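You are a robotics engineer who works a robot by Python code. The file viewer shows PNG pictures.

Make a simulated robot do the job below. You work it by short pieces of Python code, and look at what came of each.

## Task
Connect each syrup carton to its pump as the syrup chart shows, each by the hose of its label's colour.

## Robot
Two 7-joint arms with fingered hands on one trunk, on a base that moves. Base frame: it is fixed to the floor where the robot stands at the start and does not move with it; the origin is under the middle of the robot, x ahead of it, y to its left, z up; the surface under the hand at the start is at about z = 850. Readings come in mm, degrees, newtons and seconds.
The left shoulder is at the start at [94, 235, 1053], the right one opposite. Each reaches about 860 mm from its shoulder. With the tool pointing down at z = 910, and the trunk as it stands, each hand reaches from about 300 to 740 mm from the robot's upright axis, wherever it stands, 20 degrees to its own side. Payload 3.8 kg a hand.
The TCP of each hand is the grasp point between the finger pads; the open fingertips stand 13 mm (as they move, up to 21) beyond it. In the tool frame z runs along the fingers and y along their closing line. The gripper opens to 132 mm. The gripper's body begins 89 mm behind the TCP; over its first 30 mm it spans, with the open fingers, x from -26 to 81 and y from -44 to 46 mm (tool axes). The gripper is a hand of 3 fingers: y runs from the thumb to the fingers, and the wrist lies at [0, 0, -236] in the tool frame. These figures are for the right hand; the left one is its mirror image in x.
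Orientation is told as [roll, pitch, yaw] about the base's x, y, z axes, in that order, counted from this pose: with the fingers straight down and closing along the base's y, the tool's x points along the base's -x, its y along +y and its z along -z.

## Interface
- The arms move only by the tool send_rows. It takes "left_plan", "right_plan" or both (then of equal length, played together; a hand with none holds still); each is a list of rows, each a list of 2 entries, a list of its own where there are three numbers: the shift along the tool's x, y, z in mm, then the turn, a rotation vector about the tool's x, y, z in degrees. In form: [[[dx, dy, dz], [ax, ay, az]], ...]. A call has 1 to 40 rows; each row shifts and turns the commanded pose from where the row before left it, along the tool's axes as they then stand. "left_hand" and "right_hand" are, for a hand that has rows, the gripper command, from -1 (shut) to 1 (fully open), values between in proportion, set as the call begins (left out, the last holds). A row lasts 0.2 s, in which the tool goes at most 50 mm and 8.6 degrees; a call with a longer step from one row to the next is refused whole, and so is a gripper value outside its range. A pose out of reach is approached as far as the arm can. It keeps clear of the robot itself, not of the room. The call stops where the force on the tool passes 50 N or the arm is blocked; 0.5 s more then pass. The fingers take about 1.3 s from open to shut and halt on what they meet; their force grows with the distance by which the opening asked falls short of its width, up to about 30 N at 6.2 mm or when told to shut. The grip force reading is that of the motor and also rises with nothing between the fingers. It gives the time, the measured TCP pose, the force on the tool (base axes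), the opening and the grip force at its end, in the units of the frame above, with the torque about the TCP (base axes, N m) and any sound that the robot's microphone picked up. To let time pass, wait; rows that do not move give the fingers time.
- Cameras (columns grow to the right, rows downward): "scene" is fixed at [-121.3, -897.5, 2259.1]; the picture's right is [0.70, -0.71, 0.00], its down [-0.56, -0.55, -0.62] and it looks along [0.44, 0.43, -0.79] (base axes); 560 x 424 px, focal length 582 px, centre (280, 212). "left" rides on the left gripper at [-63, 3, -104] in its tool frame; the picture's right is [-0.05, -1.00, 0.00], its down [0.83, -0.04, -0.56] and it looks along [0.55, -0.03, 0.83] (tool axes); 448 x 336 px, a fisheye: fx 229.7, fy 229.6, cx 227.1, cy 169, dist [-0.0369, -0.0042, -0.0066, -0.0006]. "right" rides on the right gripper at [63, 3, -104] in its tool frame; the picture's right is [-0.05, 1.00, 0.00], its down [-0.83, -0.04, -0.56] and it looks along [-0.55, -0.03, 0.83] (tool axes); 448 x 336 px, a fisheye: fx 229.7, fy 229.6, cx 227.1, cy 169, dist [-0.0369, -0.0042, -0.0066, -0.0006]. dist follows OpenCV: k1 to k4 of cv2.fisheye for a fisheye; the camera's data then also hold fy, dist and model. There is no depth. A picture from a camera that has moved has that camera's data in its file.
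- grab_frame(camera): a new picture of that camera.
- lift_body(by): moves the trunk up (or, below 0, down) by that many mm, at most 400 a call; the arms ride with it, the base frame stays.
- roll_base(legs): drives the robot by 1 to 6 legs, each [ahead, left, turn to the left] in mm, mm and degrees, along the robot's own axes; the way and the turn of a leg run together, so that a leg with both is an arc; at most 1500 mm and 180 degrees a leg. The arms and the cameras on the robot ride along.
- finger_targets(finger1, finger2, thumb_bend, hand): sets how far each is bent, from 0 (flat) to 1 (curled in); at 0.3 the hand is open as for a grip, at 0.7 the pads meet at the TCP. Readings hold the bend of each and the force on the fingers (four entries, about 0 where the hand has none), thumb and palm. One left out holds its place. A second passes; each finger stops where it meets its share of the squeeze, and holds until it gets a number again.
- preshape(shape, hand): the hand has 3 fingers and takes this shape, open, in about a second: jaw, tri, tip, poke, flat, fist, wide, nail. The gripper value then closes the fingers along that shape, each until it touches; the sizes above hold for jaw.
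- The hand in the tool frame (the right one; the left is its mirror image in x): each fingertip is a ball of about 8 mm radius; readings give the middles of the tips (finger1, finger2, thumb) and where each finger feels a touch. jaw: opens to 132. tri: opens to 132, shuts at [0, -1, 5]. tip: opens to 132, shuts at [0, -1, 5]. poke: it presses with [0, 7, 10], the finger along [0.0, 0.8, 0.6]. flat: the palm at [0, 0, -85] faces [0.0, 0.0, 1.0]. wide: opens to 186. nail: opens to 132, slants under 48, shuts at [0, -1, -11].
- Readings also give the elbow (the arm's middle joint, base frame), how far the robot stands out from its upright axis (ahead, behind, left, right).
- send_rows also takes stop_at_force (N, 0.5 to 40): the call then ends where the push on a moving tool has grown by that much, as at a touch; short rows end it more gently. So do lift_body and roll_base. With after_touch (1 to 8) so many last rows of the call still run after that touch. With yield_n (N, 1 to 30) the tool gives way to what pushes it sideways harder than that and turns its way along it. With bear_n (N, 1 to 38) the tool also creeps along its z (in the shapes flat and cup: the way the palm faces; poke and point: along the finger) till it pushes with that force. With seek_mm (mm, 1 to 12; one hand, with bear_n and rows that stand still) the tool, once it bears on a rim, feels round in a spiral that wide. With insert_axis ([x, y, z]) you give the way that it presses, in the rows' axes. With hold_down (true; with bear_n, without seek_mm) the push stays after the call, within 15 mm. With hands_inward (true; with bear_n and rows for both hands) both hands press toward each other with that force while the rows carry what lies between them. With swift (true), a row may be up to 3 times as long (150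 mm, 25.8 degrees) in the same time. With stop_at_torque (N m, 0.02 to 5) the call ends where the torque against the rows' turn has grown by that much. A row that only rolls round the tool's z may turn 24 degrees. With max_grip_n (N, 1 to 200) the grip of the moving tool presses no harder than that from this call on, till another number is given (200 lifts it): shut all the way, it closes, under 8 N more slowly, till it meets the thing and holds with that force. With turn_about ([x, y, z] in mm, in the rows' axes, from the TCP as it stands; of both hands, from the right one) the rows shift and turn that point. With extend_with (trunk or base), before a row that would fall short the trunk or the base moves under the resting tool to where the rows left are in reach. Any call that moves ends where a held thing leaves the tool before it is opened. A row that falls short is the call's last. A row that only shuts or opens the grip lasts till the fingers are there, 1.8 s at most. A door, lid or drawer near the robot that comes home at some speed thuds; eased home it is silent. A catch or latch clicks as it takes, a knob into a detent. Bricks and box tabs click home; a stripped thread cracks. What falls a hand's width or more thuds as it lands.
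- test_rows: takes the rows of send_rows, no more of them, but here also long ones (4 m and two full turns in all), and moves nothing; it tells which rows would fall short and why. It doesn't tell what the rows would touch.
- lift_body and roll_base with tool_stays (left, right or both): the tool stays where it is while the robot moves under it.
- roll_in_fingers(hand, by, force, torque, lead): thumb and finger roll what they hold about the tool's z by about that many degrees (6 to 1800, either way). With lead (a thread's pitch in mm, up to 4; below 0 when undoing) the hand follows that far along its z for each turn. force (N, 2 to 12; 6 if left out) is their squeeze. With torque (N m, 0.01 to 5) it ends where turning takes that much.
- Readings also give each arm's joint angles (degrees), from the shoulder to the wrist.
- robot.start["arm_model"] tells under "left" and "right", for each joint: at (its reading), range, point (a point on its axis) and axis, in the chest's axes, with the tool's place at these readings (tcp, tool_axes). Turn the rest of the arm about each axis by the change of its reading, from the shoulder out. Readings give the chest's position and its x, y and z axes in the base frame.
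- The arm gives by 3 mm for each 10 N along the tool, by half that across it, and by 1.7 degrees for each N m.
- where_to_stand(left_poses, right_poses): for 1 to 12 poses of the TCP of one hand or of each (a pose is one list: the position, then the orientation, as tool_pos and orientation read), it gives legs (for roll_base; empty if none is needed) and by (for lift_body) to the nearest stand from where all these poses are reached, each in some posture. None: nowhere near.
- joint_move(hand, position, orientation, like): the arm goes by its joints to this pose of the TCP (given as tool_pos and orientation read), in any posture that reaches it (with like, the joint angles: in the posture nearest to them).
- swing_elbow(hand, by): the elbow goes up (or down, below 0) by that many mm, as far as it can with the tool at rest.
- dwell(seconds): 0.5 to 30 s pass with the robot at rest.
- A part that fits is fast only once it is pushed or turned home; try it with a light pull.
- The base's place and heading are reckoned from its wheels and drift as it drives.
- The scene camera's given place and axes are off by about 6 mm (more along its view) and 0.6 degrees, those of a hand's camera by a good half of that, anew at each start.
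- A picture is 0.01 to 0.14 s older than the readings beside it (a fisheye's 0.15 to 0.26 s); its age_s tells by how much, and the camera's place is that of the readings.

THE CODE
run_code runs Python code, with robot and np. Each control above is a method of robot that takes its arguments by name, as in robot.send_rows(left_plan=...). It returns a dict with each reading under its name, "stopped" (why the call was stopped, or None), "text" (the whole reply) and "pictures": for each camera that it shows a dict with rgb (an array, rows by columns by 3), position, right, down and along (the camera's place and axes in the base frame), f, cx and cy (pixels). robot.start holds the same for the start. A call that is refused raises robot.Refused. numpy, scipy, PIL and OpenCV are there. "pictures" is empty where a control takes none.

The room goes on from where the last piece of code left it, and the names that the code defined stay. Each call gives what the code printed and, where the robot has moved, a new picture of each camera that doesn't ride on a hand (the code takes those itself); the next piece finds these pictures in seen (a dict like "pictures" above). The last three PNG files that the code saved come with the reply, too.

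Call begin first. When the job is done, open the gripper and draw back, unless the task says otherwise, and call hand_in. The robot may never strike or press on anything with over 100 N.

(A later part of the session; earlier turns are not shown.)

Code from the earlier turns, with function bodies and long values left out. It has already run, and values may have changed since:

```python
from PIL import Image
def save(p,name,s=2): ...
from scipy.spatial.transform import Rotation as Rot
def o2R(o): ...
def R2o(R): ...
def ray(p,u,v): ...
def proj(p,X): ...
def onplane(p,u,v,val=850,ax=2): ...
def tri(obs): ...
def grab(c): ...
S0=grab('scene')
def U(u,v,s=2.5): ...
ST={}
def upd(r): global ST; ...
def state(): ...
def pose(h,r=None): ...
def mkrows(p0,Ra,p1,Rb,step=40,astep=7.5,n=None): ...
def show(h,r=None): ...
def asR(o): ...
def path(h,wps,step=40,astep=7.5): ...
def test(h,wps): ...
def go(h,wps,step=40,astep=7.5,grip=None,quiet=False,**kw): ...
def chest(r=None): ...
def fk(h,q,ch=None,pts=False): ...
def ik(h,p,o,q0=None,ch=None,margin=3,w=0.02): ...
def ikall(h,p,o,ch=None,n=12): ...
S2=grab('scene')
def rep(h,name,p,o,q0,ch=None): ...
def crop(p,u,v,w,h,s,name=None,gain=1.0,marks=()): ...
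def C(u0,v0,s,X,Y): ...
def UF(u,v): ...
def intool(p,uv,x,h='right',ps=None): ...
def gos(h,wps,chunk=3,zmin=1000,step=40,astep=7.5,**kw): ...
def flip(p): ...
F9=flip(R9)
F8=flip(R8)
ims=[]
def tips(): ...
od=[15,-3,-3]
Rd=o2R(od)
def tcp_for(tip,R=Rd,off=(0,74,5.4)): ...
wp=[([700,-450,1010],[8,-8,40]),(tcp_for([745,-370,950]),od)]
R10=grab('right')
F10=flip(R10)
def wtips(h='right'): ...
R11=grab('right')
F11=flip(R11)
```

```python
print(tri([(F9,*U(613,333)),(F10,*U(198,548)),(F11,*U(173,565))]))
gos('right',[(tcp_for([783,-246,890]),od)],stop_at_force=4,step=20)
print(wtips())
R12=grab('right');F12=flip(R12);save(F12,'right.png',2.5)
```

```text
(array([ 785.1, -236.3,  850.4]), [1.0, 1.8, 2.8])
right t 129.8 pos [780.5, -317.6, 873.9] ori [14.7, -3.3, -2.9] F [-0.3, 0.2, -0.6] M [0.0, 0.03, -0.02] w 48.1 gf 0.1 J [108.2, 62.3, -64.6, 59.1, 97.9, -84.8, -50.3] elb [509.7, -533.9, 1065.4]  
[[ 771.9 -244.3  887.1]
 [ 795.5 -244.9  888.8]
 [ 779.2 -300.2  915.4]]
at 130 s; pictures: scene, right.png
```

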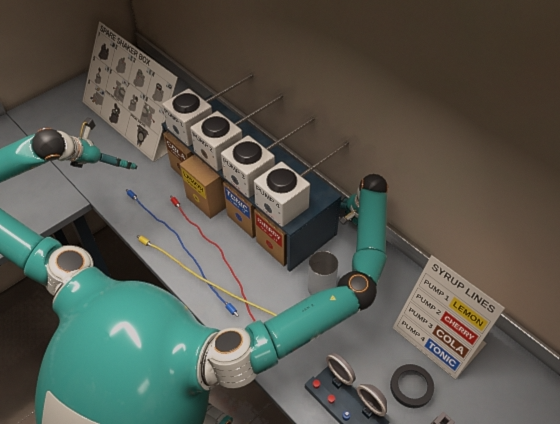

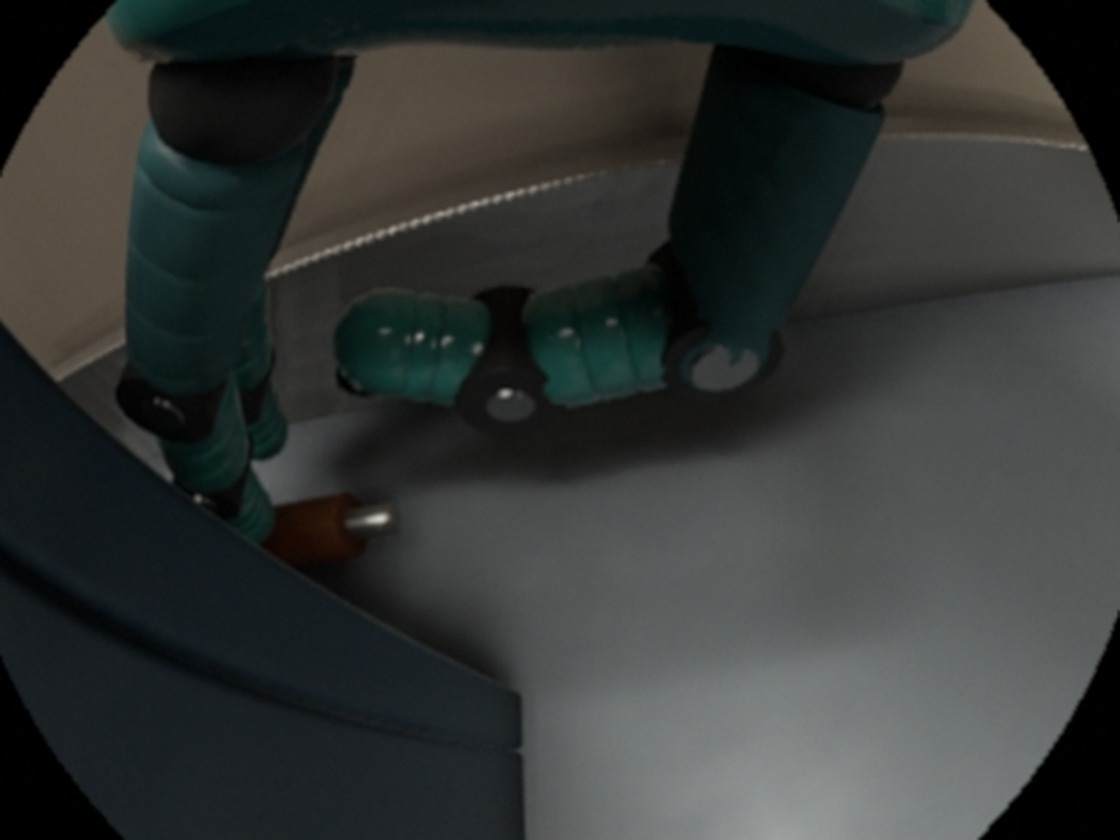

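```python
print('front centre',tri([(F9,*U(619,351)),(F11,*U(197,564)),(F12,*U(349,523))]),onplane(F12,*U(349,523),858))
print('corner',tri([(F9,*U(535,427)),(F10,*U(279,643)),(F11,*U(283,700)),(F12,*U(521,692))]))
def rel(h,d,step=3,**kw):
    P,R=pose(h);return go(h,[(P+np.array(d,float),None)],step=step,**kw)
rel('right',[0,0,-24],step=2,stop_at_force=2.5)
print(wtips(),ST['right_finger forces'])
R13=grab('right');F13=flip(R13);save(F13,'right.png',2.5)
```

```text
front centre (array([ 784.6, -251.2,  849.5]), [2.0, 2.6, 0.9]) [ 779.6 -258.1  858. ]
corner (array([ 735.2, -297.8,  844.7]), [2.8, 0.5, 2.8, 0.9])
right t 132.6 pos [780.1, -318.7, 858.5] ori [15.2, -3.2, -2.5] F [-0.2, -0.9, 0.1] M [0.07, 0.03, -0.01] w 47.1 gf 0.3 J [106.2, 62.3, -64.1, 59.6, 97.6, -83.0, -50.7] elb [506.5, -535.9, 1060.9] STOP stopped in row 11 (right hand): the force on the tool changed by as much as was asked; the commanded pose now lies on the row's line, as far along as the tool got
[[ 770.5 -246.5  872.8]
 [ 794.5 -246.   874. ]
 [ 778.7 -301.7  900.2]] [0.3, 0.0, 0.0, 0.1, 0.0, 0.0]
at 133 s; pictures: scene, right.png
```

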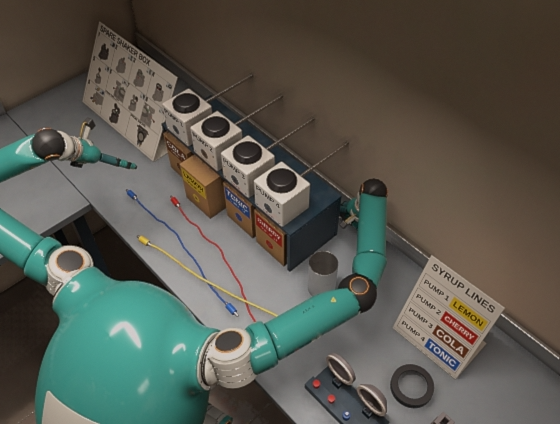

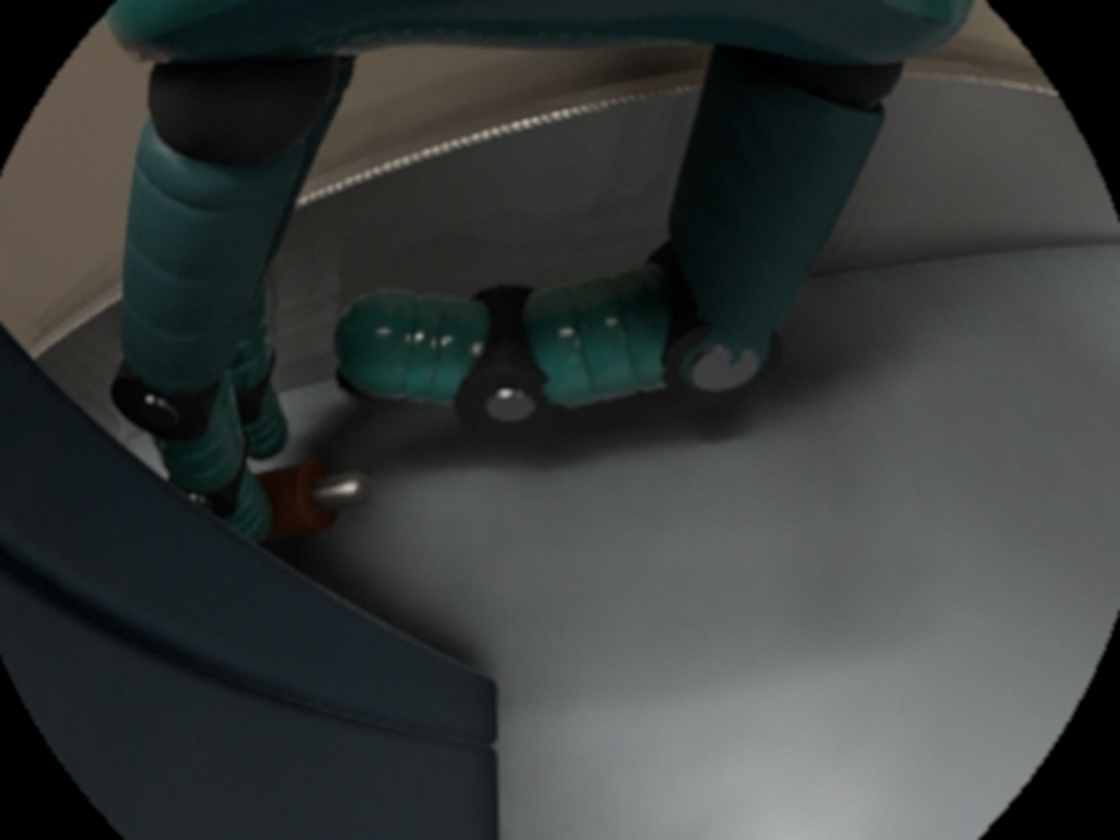

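```python
def cmd(h,d,n=1,rv=(0,0,0),hold=0,quiet=False,**kw):
    # relative move of the commanded pose in base axes
    P,R=pose(h);d=np.array(d,float);R1=Rot.from_rotvec(np.radians(rv)).as_matrix()@R
    rows=mkrows(P,R,P+d,R1,n=n)+[[[0,0,0],[0,0,0]]]*hold
    r=upd(robot.send_rows(**{h+'_plan':rows},**kw))
    if not quiet: show(h); print('   mean F',r.get(h+'_mean force'),'fing',r[h+'_finger forces'], r.get('sound') or '')
    return r
cmd('right',[-2,0,0],1)
cmd('right',[0,0,-3.5],2,hold=3)
print(wtips())
```

```text
right t 133.5 pos [779.0, -319.5, 856.9] ori [15.0, -3.3, -2.6] F [0.1, -0.3, 0.9] M [0.01, -0.01, 0.0] w 49.4 gf 0.0 J [106.1, 62.5, -64.1, 60.0, 97.5, -83.0, -50.5] elb [511.4, -535.0, 1058.8]  
   mean F None fing [0.1, 0.1, 0.0, 0.0, 0.0, 0.0] 
right t 134.8 pos [777.7, -318.7, 855.7] ori [15.4, -3.3, -2.7] F [0.1, 1.1, 2.2] M [0.19, 0.01, 0.0] w 48.2 gf 0.9 J [105.7, 62.6, -63.9, 60.4, 97.7, -82.6, -50.4] elb [507.7, -537.7, 1057.5]  
   mean F [-0.05, -0.28, 2.15] fing [1.6, 1.1, 0.1, 0.1, 0.1, 0.0] 
[[ 768.6 -246.6  868.1]
 [ 792.3 -246.1  871.5]
 [ 776.3 -301.8  897.4]]
at 135 s; pictures: scene
```

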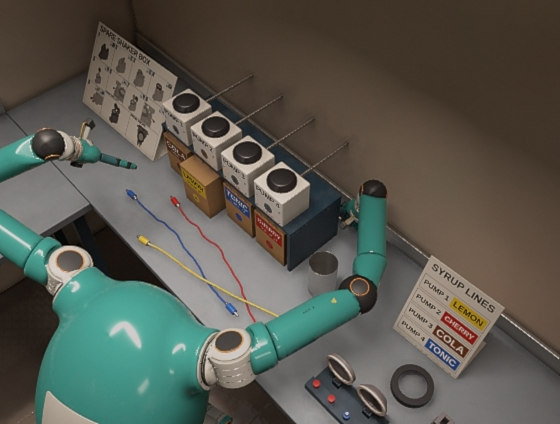

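```python
cmd('right',[0,0,-2],1,hold=3)
cmd('right',[-1,-24,0],8,hold=3)
print(wtips())
R13=grab('right');F13=flip(R13);save(F13,'right.png',2.5)
```

```text
right t 135.9 pos [778.5, -319.1, 854.0] ori [15.4, -3.4, -2.8] F [0.6, -0.4, 2.6] M [0.25, 0.0, -0.02] w 49.2 gf 2.4 J [105.3, 62.9, -63.8, 60.8, 97.7, -82.3, -50.2] elb [511.9, -539.5, 1056.8]  
   mean F [0.35, -0.42, 2.95] fing [1.8, 2.0, 0.0, 0.0, 0.1, 0.0] 
right t 138.2 pos [777.1, -342.2, 853.5] ori [15.3, -3.3, -2.6] F [-0.1, 0.0, 2.5] M [0.2, -0.03, 0.02] w 49.1 gf 1.5 J [103.9, 65.5, -62.9, 61.9, 98.2, -82.7, -51.9] elb [504.9, -554.9, 1058.1]  
   mean F [0.3, 0.18, 2.71] fing [1.4, 2.2, 0.0, 0.0, 0.0, 0.0] 
[[ 768.  -267.1  869.3]
 [ 791.7 -268.7  870.5]
 [ 775.7 -325.2  895.2]]
at 138 s; pictures: scene, right.png
```

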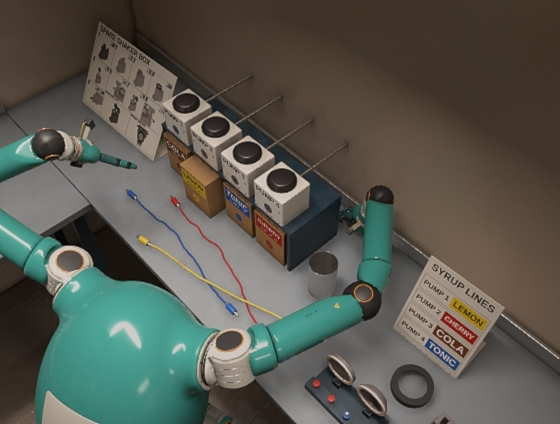

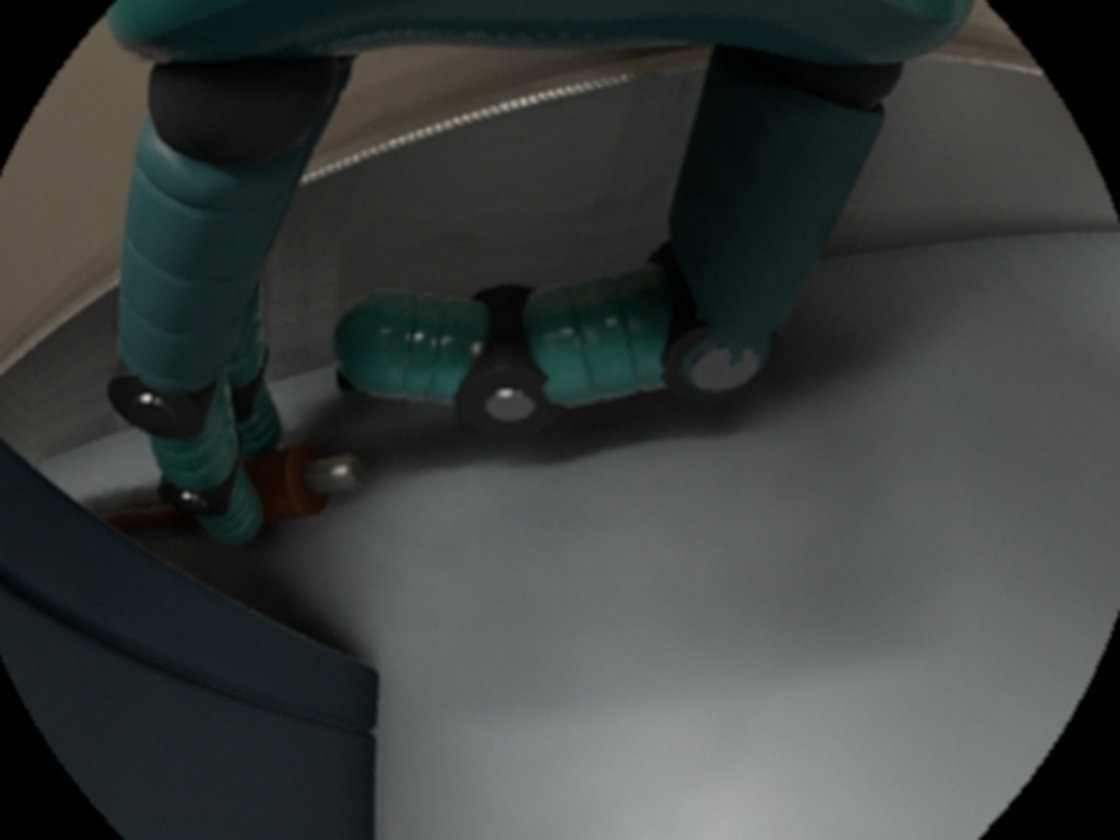

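```python
cmd('right',[-4,-75,0],15,hold=3)
print(wtips())
R13=grab('right');F13=flip(R13);save(F13,'c1.png',1.5)
if ST['right_mean force'][2]>1.2:
    cmd('right',[-36,-62,0],15,hold=3)
    print(wtips())
    R13=grab('right');F13=flip(R13);save(F13,'right.png',2.5)
```

```text
right t 141.9 pos [773.5, -417.4, 853.7] ori [15.3, -3.3, -2.7] F [-0.4, 0.4, 3.1] M [0.18, 0.0, -0.01] w 49.1 gf 1.7 J [99.2, 73.4, -60.0, 63.4, 100.4, -83.7, -58.8] elb [480.4, -597.6, 1061.0]  
   mean F [-0.01, 0.58, 2.47] fing [1.5, 2.0, 0.1, 0.0, 0.0, 0.1] 
[[ 764.5 -342.3  869.5]
 [ 788.2 -343.9  870.7]
 [ 772.1 -400.4  895.4]]
right t 145.6 pos [736.3, -477.7, 852.6] ori [15.5, -3.4, -2.9] F [0.6, 1.6, 1.8] M [0.21, -0.03, -0.04] w 49.4 gf 1.8 J [93.9, 85.7, -61.0, 74.1, 106.6, -80.0, -60.7] elb [441.0, -654.5, 1073.9] STOP stopped in row 17 (right hand): the held thing left the tool; the commanded pose is now the measured one
   mean F [0.03, 0.76, 1.26] fing [0.4, 2.2, 0.0, 0.1, 0.0, 0.0] 
[[ 727.1 -402.   867.3]
 [ 750.5 -401.4  871.5]
 [ 735.3 -459.9  894.7]]
at 146 s; pictures: scene, c1.png, right.png
```

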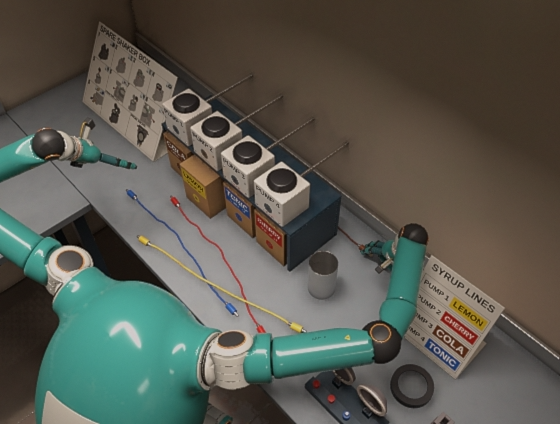

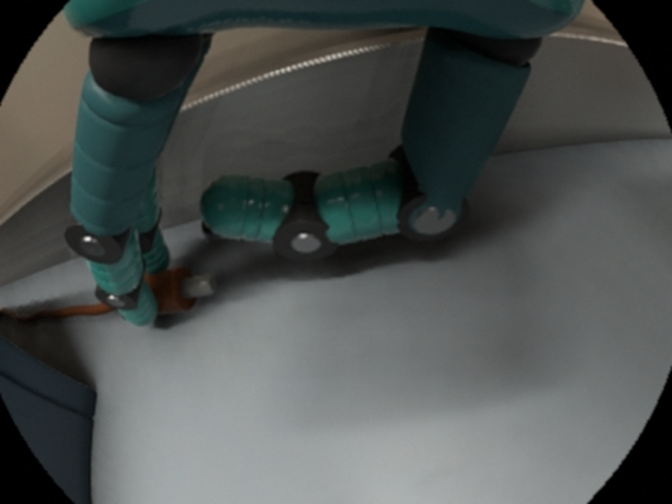

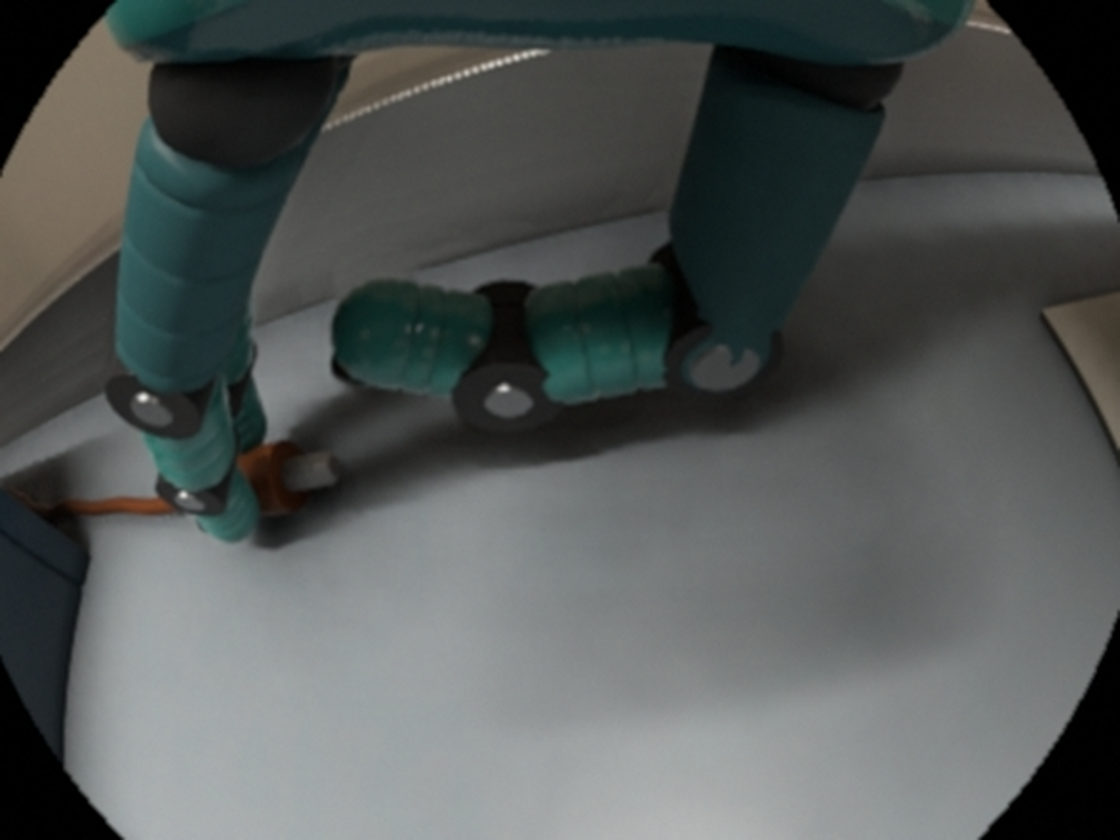

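```python
cmd('right',[0,0,60],6)
gos('right',[([700,-440,980],[5,-5,30]),([690,-430,970],[0,0,85])])
upd(robot.preshape(shape='jaw',hand='right'))
upd(robot.send_rows(right_plan=[[[0,0,0],[0,0,0]]]*3,right_hand=-0.4));tips()
gos('right',[([730,-420,920],[0,0,85])])
F14=flip(grab('right'));save(F14,'right.png',2.5)
```

```text
right t 146.7 pos [736.7, -477.9, 865.2] ori [15.3, -3.2, -2.7] F [0.0, -0.6, -0.6] M [0.03, 0.04, 0.01] w 49.0 gf 0.1 J [94.9, 85.7, -59.9, 73.9, 106.1, -82.1, -60.3] elb [444.0, -653.0, 1075.7] STOP stopped in row 3 (right hand): the held thing left the tool; the commanded pose is now the measured one
   mean F None fing [0.1, 0.1, 0.0, 0.1, 0.0, 0.1] 
right t 151.7 pos [688.4, -430.4, 970.5] ori [-0.2, 0.1, 85.1] F [-0.2, -1.3, 0.3] M [-0.01, -0.01, 0.0] w 49.1 gf 0.1 J [111.4, 79.3, -58.3, 80.7, 96.4, -107.9, -129.7] elb [467.4, -612.3, 1111.5]  
[[11.5, 27.0, 4.6], [-12.0, 27.3, 4.7], [0.1, -28.0, 4.5]] [0.58, 0.58, 0.58] None
right t 156.1 pos [727.4, -421.9, 917.0] ori [-0.1, 0.1, 85.0] F [-0.3, 0.2, 0.6] M [0.01, -0.01, 0.02] w 39.3 gf 0.0 J [107.9, 73.0, -60.1, 71.7, 91.6, -102.7, -134.8] elb [490.5, -586.0, 1087.9]
at 156 s; pictures: scene, right.png
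```

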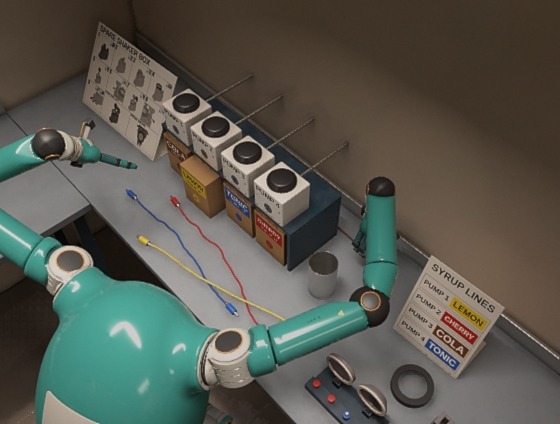

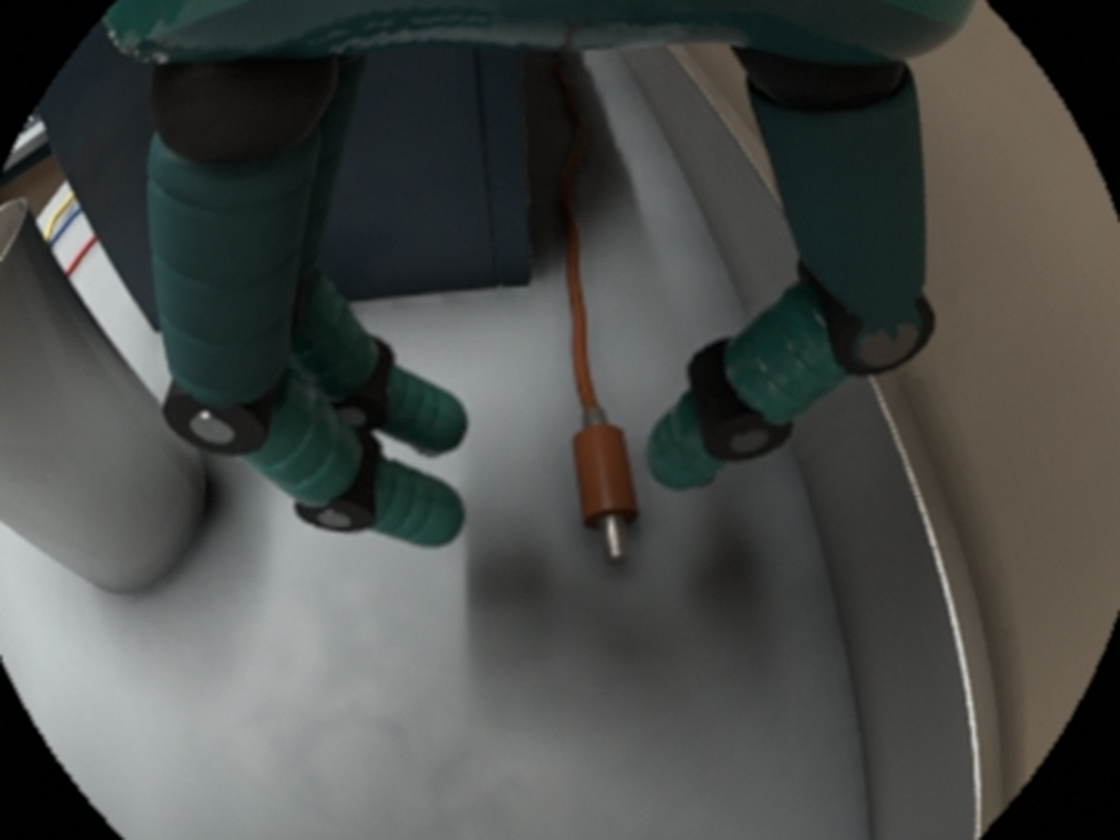

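```python
mk=[proj(F14,t) for t in wtips()]
crop(F14,215,195,150,110,7,'c1.png',1.5,marks=mk)
for n,uv in dict(tip=(615,555),front=(610,519),rear=(598,432),l=(578,478),r=(632,472),ferr=(593,410)).items(): print(n,onplane(F14,*U(*uv),857.5))
```

```text
crop origin 140 140 scale 7
tip [ 746.4 -429.8  857.5]
front [ 747.1 -417.9  857.5]
rear [ 749.  -386.3  857.5]
l [ 739.6 -402.4  857.5]
r [ 757.2 -402.8  857.5]
ferr [ 749.  -377.3  857.5]
at 156 s; pictures: c1.png
```

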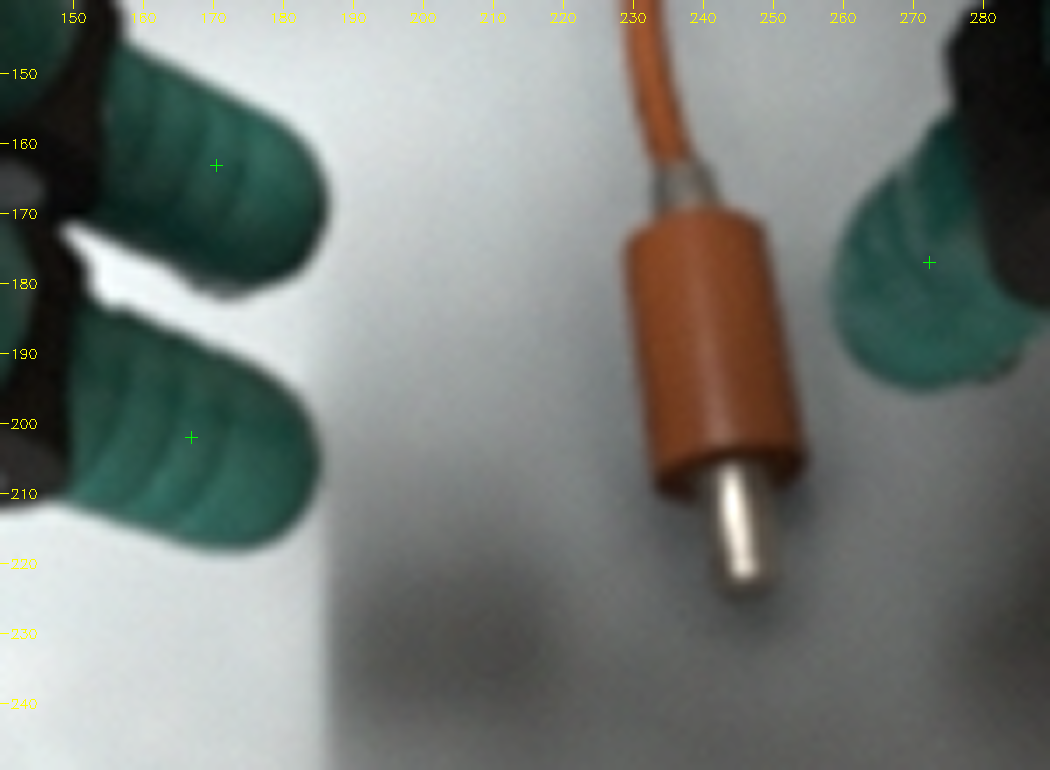

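```python
def fine(h,p,o,n=3,tol=0.8,**kw):
    for i in range(n):
        go(h,[(p,o)],quiet=True,**kw)
        P,R=pose(h)
        if ST['stopped'] or (np.linalg.norm(P-np.array(p))<tol and np.degrees(Rot.from_matrix(R.T@asR(o)).magnitude())<0.5):break
    show(h)
def grip(h,v,n=4,**kw):
    r=upd(robot.send_rows(**{h+'_plan':[[[0,0,0],[0,0,0]]]*n,h+'_hand':v},**kw));show(h);print('   tips',r[h+'_fingertips'],r[h+'_finger forces']);return r
grip('right',-0.48)
fine('right',[747,-402,885],[0,0,86.6],step=15)
go('right',[([747,-402,863.5],[0,0,86.6])],step=4,stop_at_force=3)
F14=flip(grab('right'));crop(F14,215,195,150,110,6,'c1.png',1.5)
```

```text
right t 157.2 pos [728.9, -422.6, 917.1] ori [0.0, 0.0, 85.0] F [0.4, 0.2, 0.0] M [-0.01, -0.01, -0.01] w 32.9 gf 0.1 J [107.7, 73.2, -59.9, 71.8, 91.8, -102.6, -134.8] elb [487.9, -584.4, 1087.7]  
   tips [[12.4, 25.5, 5.4], [-12.1, 24.9, 4.7], [-0.2, -25.9, 4.3]] [0.0, 0.0, 0.0, 0.0, 0.1, 0.1]
right t 159.7 pos [746.6, -403.6, 884.4] ori [-0.5, 0.0, 86.5] F [0.0, -0.5, -0.4] M [0.01, -0.04, 0.0] w 32.9 gf 0.0 J [107.5, 68.6, -63.2, 66.7, 90.2, -98.2, -137.7] elb [498.1, -562.9, 1076.8]  
right t 161.4 pos [748.1, -401.5, 864.7] ori [0.1, -0.1, 86.7] F [-0.9, -0.5, 1.7] M [-0.06, -0.05, 0.02] w 32.9 gf 0.1 J [105.7, 67.6, -63.2, 66.1, 89.9, -96.8, -137.9] elb [503.9, -563.1, 1066.7]  
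crop origin 140 140 scale 6
at 161 s; pictures: scene, c1.png
```

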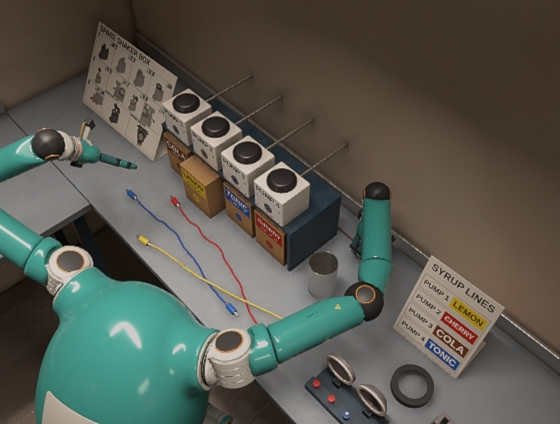

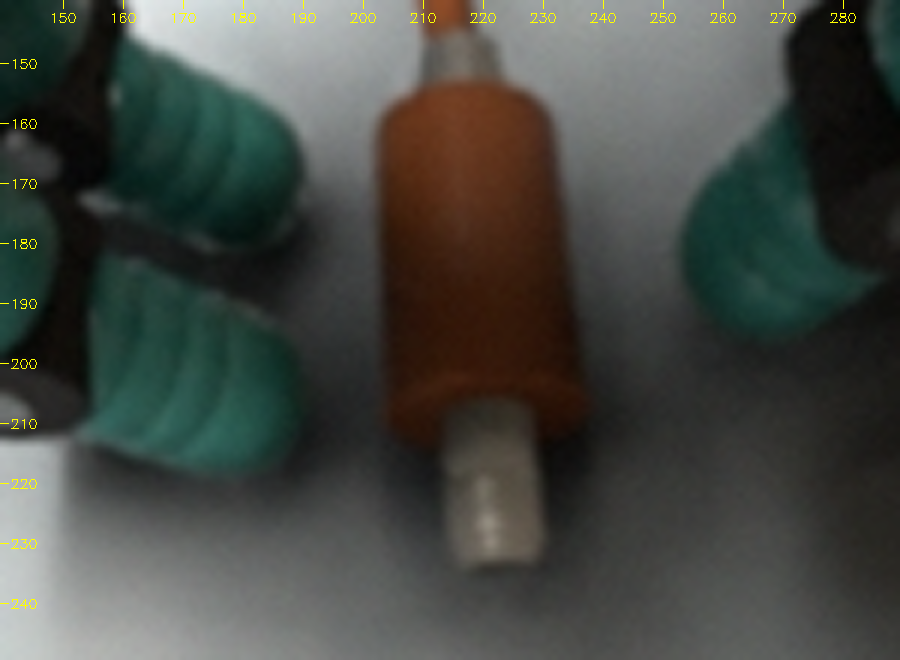

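```python
cmd('right',[0,0,0],1,hold=3)
cmd('right',[0,0,0.8],1)
grip('right',-1,n=6,max_grip_n=18)
F14=flip(grab('right'));a=crop(F14,215,195,150,110,4,None,1.5)
cmd('right',[0,-5,40],6,hold=2)
print(ST['right_fingertips'])
F15=flip(grab('right'));b=crop(F15,215,195,150,110,4,None,1.5)
Image.fromarray(np.hstack([a,b])).save('c1.png')
```

```text
right t 162.4 pos [748.2, -401.3, 864.6] ori [0.2, -0.1, 86.7] F [0.2, -0.5, 2.3] M [-0.02, -0.01, 0.0] w 34.0 gf 0.1 J [105.8, 67.6, -63.2, 66.0, 89.9, -96.8, -137.9] elb [503.9, -563.1, 1066.7]  
   mean F [-0.4, -0.27, 1.93] fing [0.4, 0.3, 0.0, 0.0, 1.0, 0.0] 
right t 162.9 pos [747.8, -400.5, 865.6] ori [0.2, 0.0, 86.7] F [-0.1, -0.7, 0.2] M [0.0, -0.01, 0.01] w 34.2 gf 0.0 J [105.8, 67.6, -63.2, 66.1, 89.9, -96.9, -137.9] elb [503.9, -563.1, 1066.7]  
   mean F None fing [0.1, 0.0, 0.0, 0.0, 0.0, 0.1] 
right t 165.3 pos [747.8, -400.6, 865.8] ori [0.2, -0.1, 86.7] F [0.0, 0.1, -0.4] M [-0.01, -0.03, 0.04] w 14.3 gf 18.5 J [105.8, 67.6, -63.2, 66.0, 89.9, -96.9, -137.9] elb [503.9, -563.1, 1066.7]  
   tips [[12.0, 14.1, 5.2], [-11.8, 14.1, 5.1], [-0.4, -14.9, 4.1]] [7.9, 8.5, 0.1, 0.0, 16.6, 0.0]
crop origin 140 140 scale 4
right t 167.0 pos [748.8, -405.5, 905.5] ori [0.2, -0.1, 86.7] F [-0.4, -0.1, -0.7] M [-0.02, -0.02, 0.01] w 14.3 gf 18.4 J [109.4, 68.1, -61.9, 64.4, 90.1, -101.5, -139.0] elb [499.4, -560.0, 1079.5]  
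   mean F [-0.15, 0.28, 0.29] fing [8.0, 8.2, 0.0, 0.0, 16.6, 0.1] 
[[12.0, 14.1, 5.2], [-11.8, 14.1, 5.1], [-0.4, -14.9, 4.1]]
crop origin 140 140 scale 4
at 167 s; pictures: scene, c1.png
```

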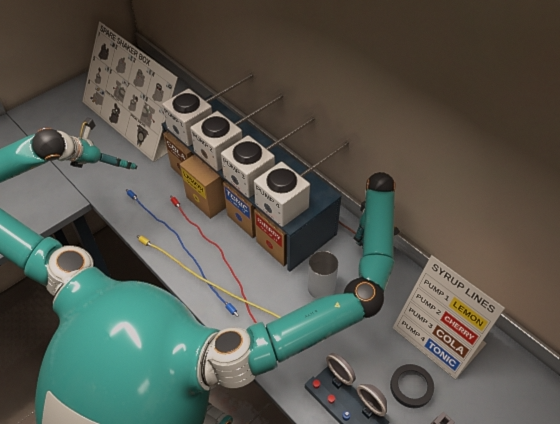

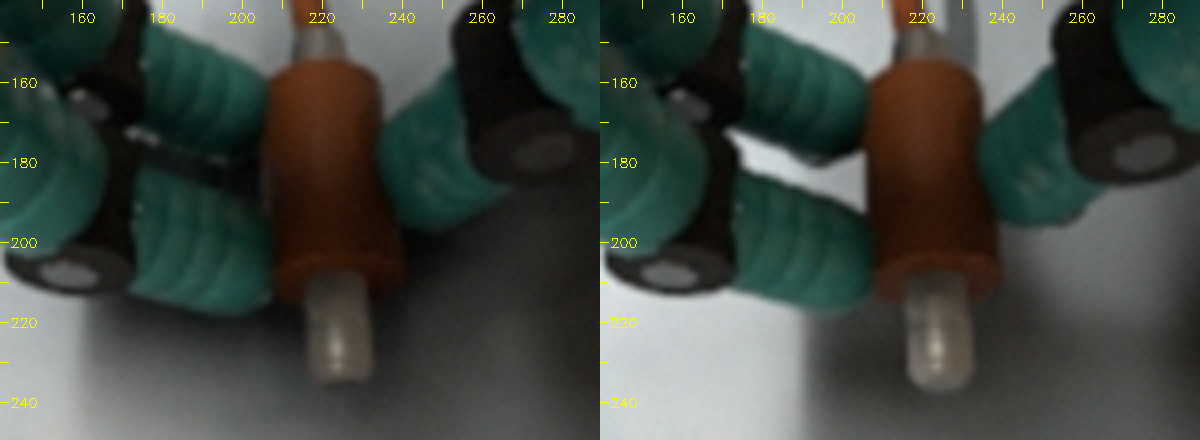

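```python
def Ry(a): return Rot.from_euler('y',a,degrees=True).as_matrix()
def Rx(a): return Rot.from_euler('x',a,degrees=True).as_matrix()
def Rz(a): return Rot.from_euler('z',a,degrees=True).as_matrix()
Rb=o2R([0,0,87])
wpB=[([750,-500,1000],Ry(-10)@Rb),([745,-560,1150],Ry(-35)@Rb),([735,-600,1300],Ry(-60)@Rb),([680,-580,1420],Ry(-80)@Rb)]
test('right',wpB)
q=np.array(ST['right_joint angles'])
for p,R in wpB:
    q,e=ik('right',np.array(p,float),R,q);print(np.round(q),round(e,1),fk('right',q,None,True)[2][3])
```

```text
every row is in reach
right fingertips at the last pose, as now bent (base frame): [[683.0, -591.0, 1405.0], [683.0, -567.0, 1406.0], [687.0, -580.0, 1434.0]]
[ 114.   82.  -58.   70.   88. -103. -146.] 0.0 [ 459.6 -622.1 1121.7]
[ 122.   95.  -51.   80.   81.  -98. -150.] 0.0 [ 404.8 -669.8 1155.2]
[ 131.   99.  -45.   80.   71.  -91. -156.] 0.0 [ 380.9 -681.6 1172.3]
[ 140.   97.  -40.   87.   62.  -88. -153.] 0.0 [ 376.5 -677.7 1187.4]
at 167 s; pictures: scene
```

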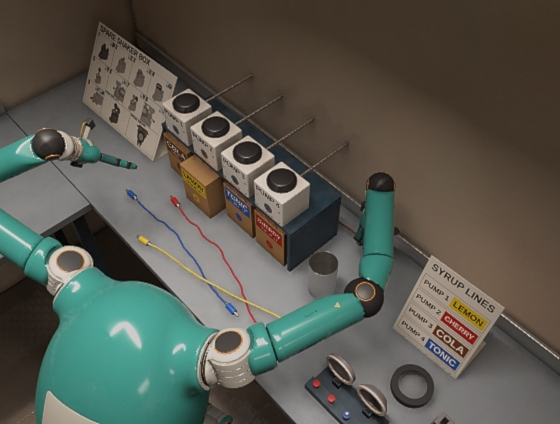

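```python
gos('right',wpB[:2],chunk=4,zmin=1030,stop_at_force=5,step=25,astep=5)
S=grab('scene');crop(S,370,220,200,170,4,'c1.png',1.3)
```

```text
right t 180.7 pos [746.6, -558.3, 1150.1] ori [-34.7, -1.8, 87.6] F [-0.1, -0.1, -0.5] M [-0.03, 0.0, 0.01] w 13.2 gf 18.2 J [122.1, 94.8, -51.8, 79.2, 81.4, -97.9, -149.7] elb [403.6, -667.9, 1156.6]  
crop origin 270 135 scale 4
at 181 s; pictures: scene, c1.png
```

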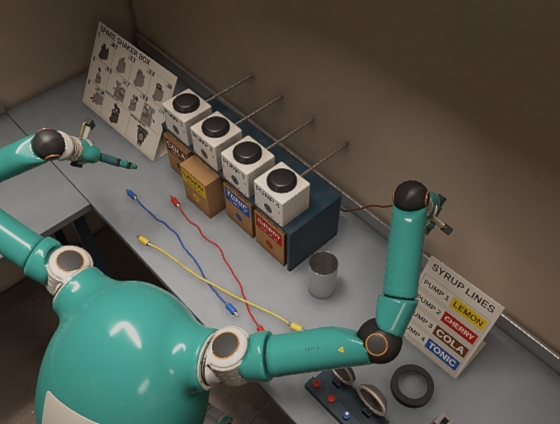

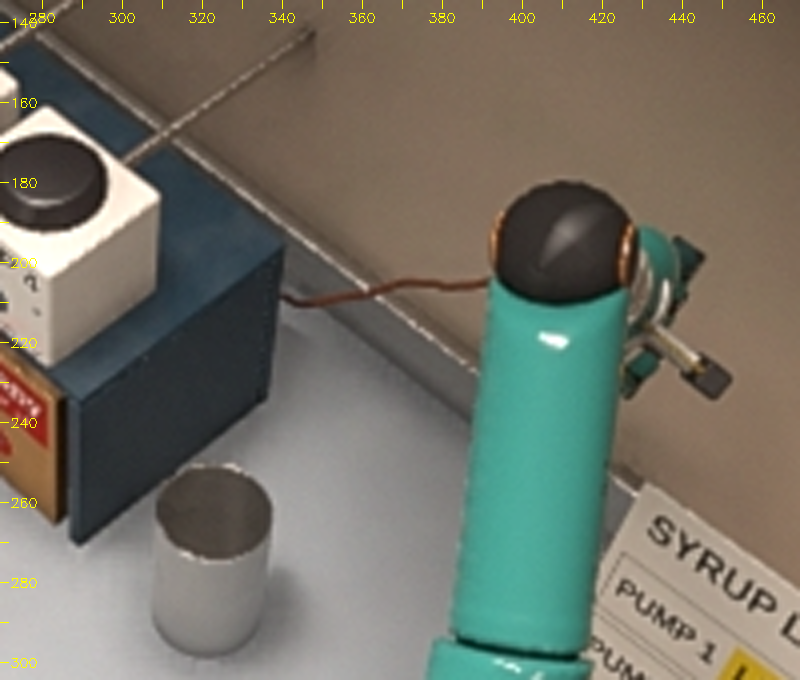

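```python
gos('right',wpB[2:3],chunk=4,zmin=1030,stop_at_force=5,step=25,astep=5)
S=grab('scene');a=crop(S,390,200,200,200,3,None,1.3)
gos('right',[([720,-570,1370],Ry(-70)@Rb)],chunk=4,zmin=1030,stop_at_force=5,step=25,astep=5)
S=grab('scene');b=crop(S,390,200,200,200,3,None,1.3)
Image.fromarray(np.hstack([a,b])).save('c1.png')
```

```text
right t 187.8 pos [732.6, -599.9, 1300.6] ori [-60.1, -2.3, 88.7] F [1.1, -0.4, 0.3] M [-0.04, 0.03, -0.01] w 13.2 gf 17.8 J [129.4, 98.7, -42.7, 80.1, 71.1, -90.8, -156.0] elb [378.9, -682.9, 1173.0]  
crop origin 290 100 scale 3
right t 191.4 pos [721.9, -572.2, 1371.3] ori [-69.9, -3.1, 88.5] F [0.6, -1.1, -0.5] M [-0.03, 0.04, -0.03] w 13.0 gf 18.3 J [136.6, 93.7, -41.4, 81.2, 63.0, -91.1, -153.4] elb [390.7, -664.4, 1187.2]  
crop origin 290 100 scale 3
at 192 s; pictures: scene, c1.png
```

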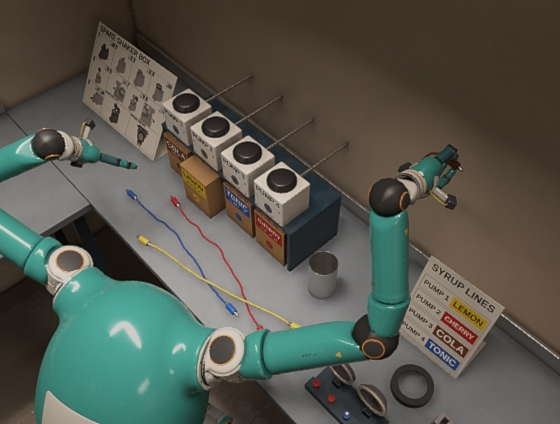

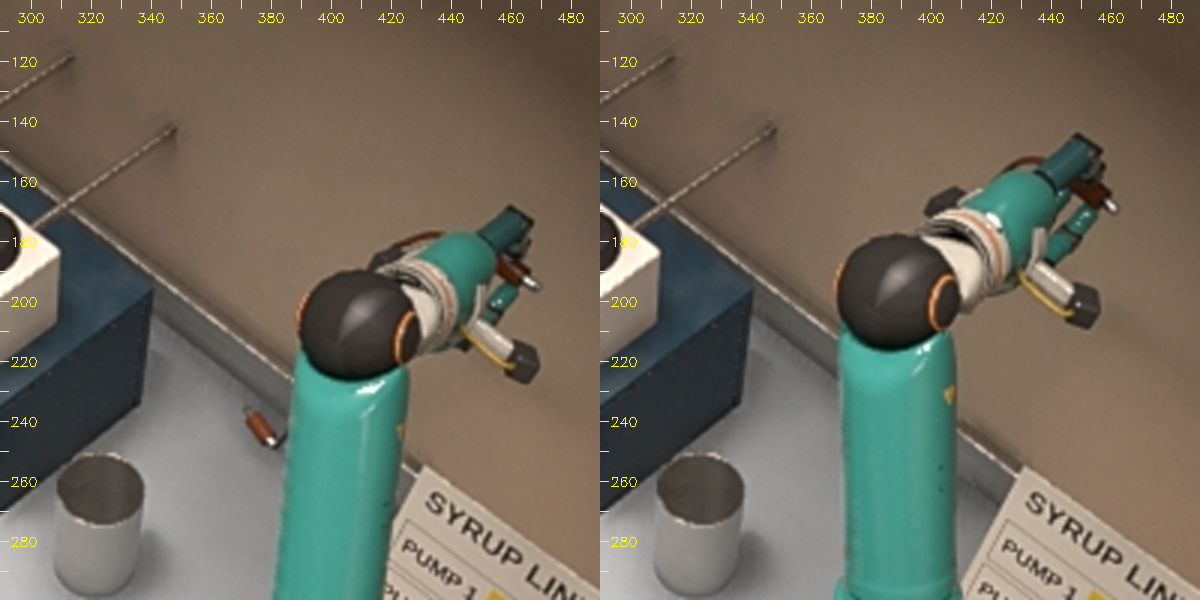

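```python
for uv in [(763,967),(820,915),(978,960),(985,825),(805,745),(772,715),(842,715)]: print(uv,onplane(S2,*U(*uv),850))
print('disc',onplane(S2,*U(825,885),930))
gos('right',[([680,-570,1430],Ry(-80)@Rb)],chunk=4,zmin=1030,stop_at_force=5,step=25,astep=5)
for p in [[560,-570,1430],[450,-570,1430],[420,-570,1430]]:
    for a in [-80,-100]:
        rep('right',str(p)+str(a),p,Ry(a)@Rb,ST['right_joint angles'])
```

```text
(763, 967) [ 313.8 -556.   850. ]
(820, 915) [ 394.3 -560.2  850. ]
(978, 960) [ 469.6 -704.   850. ]
(985, 825) [ 592.2 -618.1  850. ]
(805, 745) [ 530.  -417.4  850. ]
(772, 715) [ 532.5 -365.5  850. ]
(842, 715) [ 587.4 -421.3  850. ]
disc [ 391.4 -562.4  930. ]
right t 194.5 pos [721.9, -572.1, 1371.2] ori [-69.9, -3.1, 88.7] F [-0.8, -1.1, -0.5] M [0.0, 0.01, 0.01] w 0.0 gf 16.2 J [136.5, 93.7, -41.4, 81.3, 63.0, -91.1, -153.3] elb [390.7, -664.4, 1187.2] STOP stopped in row 1 (right hand): the held thing left the tool; the commanded pose is now the measured one
right [560, -570, 1430]-80 [ 149.   99.  -33.  100.   66. -107. -148.] err 0.0 elb [ 357. -686. 1197.]
right [560, -570, 1430]-100 [ 143.  119.  -43.  117.   65.  -75. -135.] err 0.0 elb [ 278. -740. 1148.]
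right [450, -570, 1430]-80 [ 168.  105.  -41.  111.   76. -113. -143.] err 24.3 elb [ 321. -711. 1189.]
right [450, -570, 1430]-100 [ 151.  117.  -29.  123.   73.  -96. -137.] err 0.0 elb [ 280. -739. 1150.]
right [420, -570, 1430]-80 [ 168.  108.  -37.  113.   79. -113. -142.] err 37.2 elb [ 313. -718. 1181.]
right [420, -570, 1430]-100 [ 153.  113.  -23.  123.   74. -104. -138.] err 0.0 elb [ 294. -731. 1161.]
at 195 s; pictures: scene
```

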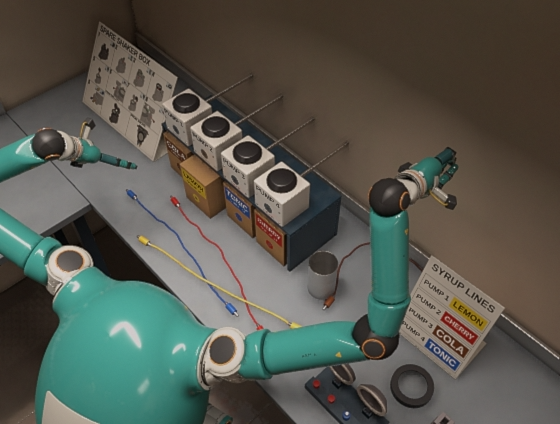

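```python
print(ST['text'])
grip('right',0.6)
gos('right',[([660,-540,1230],Ry(-45)@Rb),([600,-520,1100],Ry(-15)@o2R([0,0,40])),([570,-520,1080],[0,0,0])],chunk=4,zmin=1030)
F16=flip(grab('right'));save(F16,'right.png',2.5)
```

```text
time_s: 194.5
left_tool_pos: [341.7, 187.3, 1129.3]
left_orientation: [0.2, -40.2, 15.9]
left_wrist_force: [0.1, -0.6, -0.9]
left_moment: [0.01, -0.03, -0.02]
left_grip_width: 131.9
left_finger_force: 0.1
left_shape: jaw
left_bend: [0.3, 0.3, 0.3]
left_finger forces: [0.1, 0.0, 0.0, 0.1, 0.0, 0.1]
left_fingertips: [[-11.6, 74.4, 4.0], [11.8, 74.0, 5.7], [-0.1, -74.6, 4.1]]
left_joint angles: [107.3, 121.0, -27.1, 130.1, -69.7, 88.1, -41.1]
left_elbow: [-22.2, 298.4, 1173.8]
right_tool_pos: [721.9, -572.1, 1371.2]
right_orientation: [-69.9, -3.1, 88.7]
right_wrist_force: [-0.8, -1.1, -0.5]
right_moment: [0.0, 0.01, 0.01]
right_grip_width: 0.0
right_finger_force: 16.2
right_shape: jaw
right_bend: [0.72, 0.72, 0.71]
right_finger forces: [0.0, 0.1, 0.0, 0.1, 0.0, 0.1]
right_fingertips: [[11.6, 4.8, 4.1], [-12.4, 4.3, 4.5], [0.2, -4.0, 2.7]]
right_joint angles: [136.5, 93.7, -41.4, 81.3, 63.0, -91.1, -153.3]
right_elbow: [390.7, -664.4, 1187.2]
right joints allow a turn about the tool's z of: [360.0, -20.0]
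trunk travel left (down, up): [-349.0, 132.0]
robot x, y, heading: [46.5, -238.7, 16.1]
stands out: [577.0, 280.0, 611.0, 572.0]
chest position: [91.4, -226.4, 1049.1]
chest axes: [[0.8403, 0.2392, -0.4865], [-0.2737, 0.9618, 0.0], [0.468, 0.1332, 0.8737]]
heard: thud
stops so far: 1
stopped in row 1 (right hand): the held thing left the tool; the commanded pose is now the measured one
right t 196.8 pos [721.9, -572.2, 1371.2] ori [-69.9, -3.1, 88.7] F [0.1, 0.1, 0.8] M [0.01, -0.01, 0.01] w 103.9 gf 0.1 J [136.5, 93.7, -41.4, 81.2, 63.0, -91.1, -153.3] elb [390.7, -664.4, 1187.2]  
   tips [[11.8, 60.4, 6.8], [-12.4, 59.6, 5.2], [-0.9, -61.9, 3.3]] [0.0, 0.0, 0.0, 0.1, 0.0, 0.1]
right t 202.7 pos [570.0, -519.6, 1077.9] ori [0.0, -0.2, -0.3] F [-0.5, 0.0, -0.7] M [-0.02, -0.03, -0.02] w 104.0 gf 0.0 J [149.9, 102.0, -88.7, 97.0, 113.0, -115.4, -43.6] elb [367.9, -689.9, 1176.6]
at 203 s; pictures: scene, right.png
```

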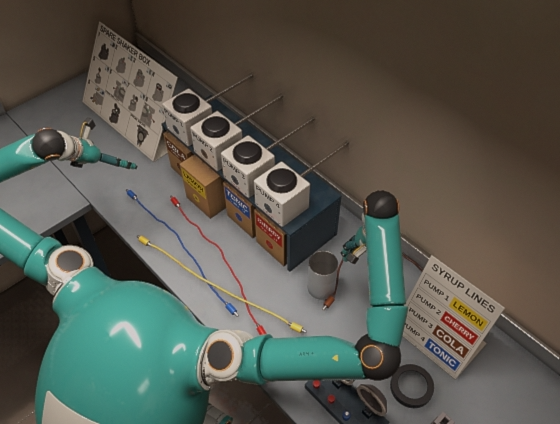

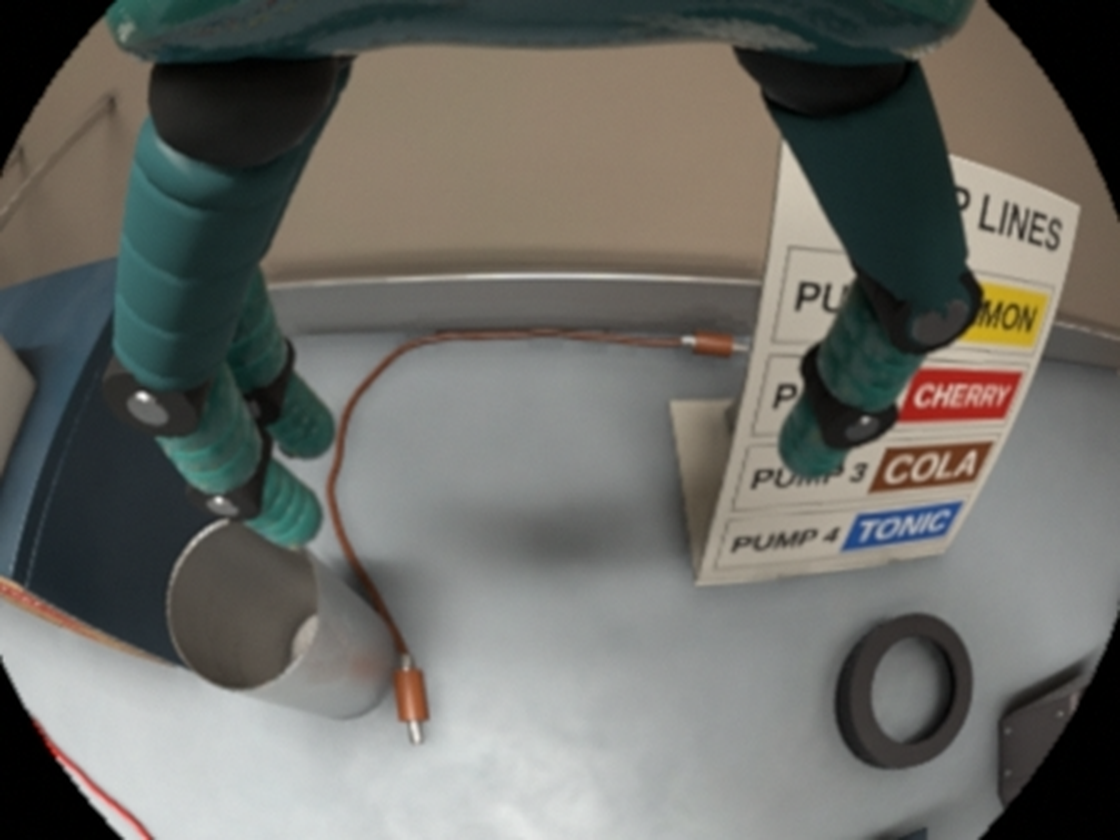

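```python
S=grab('scene');a=crop(S0,325,275,80,80,6,None,1.3);b=crop(S,325,275,80,80,6,None,1.3);Image.fromarray(np.hstack([a,b])).save('c1.png')
for n,uv in dict(tip=(416,741),front=(413,719),rear=(409,670),far=(712,344)).items(): print(n,onplane(F16,*U(*uv),859))
print('cup base',onplane(F16,*U(350,718),851),onplane(F16,*U(395,680),851))
upd(robot.preshape(shape='jaw',hand='right'))
upd(robot.finger_targets(finger1=0.3,finger2=0.3,thumb_bend=1.0,hand='right'))
ok=[15,0,-92];Rk=o2R(ok)
wp=[([470,-500,1040],[5,0,-45]),(tcp_for([490,-445,950],Rk),ok)]
test('right',wp+[(tcp_for([520,-440,872],Rk),ok),(tcp_for([440,-495,872],Rk),ok)])
```

```text
crop origin 285 235 scale 6
crop origin 285 235 scale 6
tip [ 513.5 -440.3  859. ]
front [ 526.6 -438.8  859. ]
rear [ 555.8 -436.6  859. ]
far [ 783.4 -654.5  859. ]
cup base [ 525.4 -398.6  851. ] [ 550.6 -426.3  851. ]
right hand would fall short: row 12, 13, 14, 16, 17, 18, 19, 20 (row 12: joint 4 at its end (1 is at the shoulder); short by 17.0 mm and 6.0 degrees; the last pose is in reach with the trunk moved by -200.0 mm; with extend_with the robot looks for a place from which the rows are in reach)
right fingertips at the last pose, as now bent (base frame): [[440.0, -484.0, 872.0], [439.0, -508.0, 872.0], [349.0, -493.0, 845.0]]
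at 205 s; pictures: scene, c1.png
```

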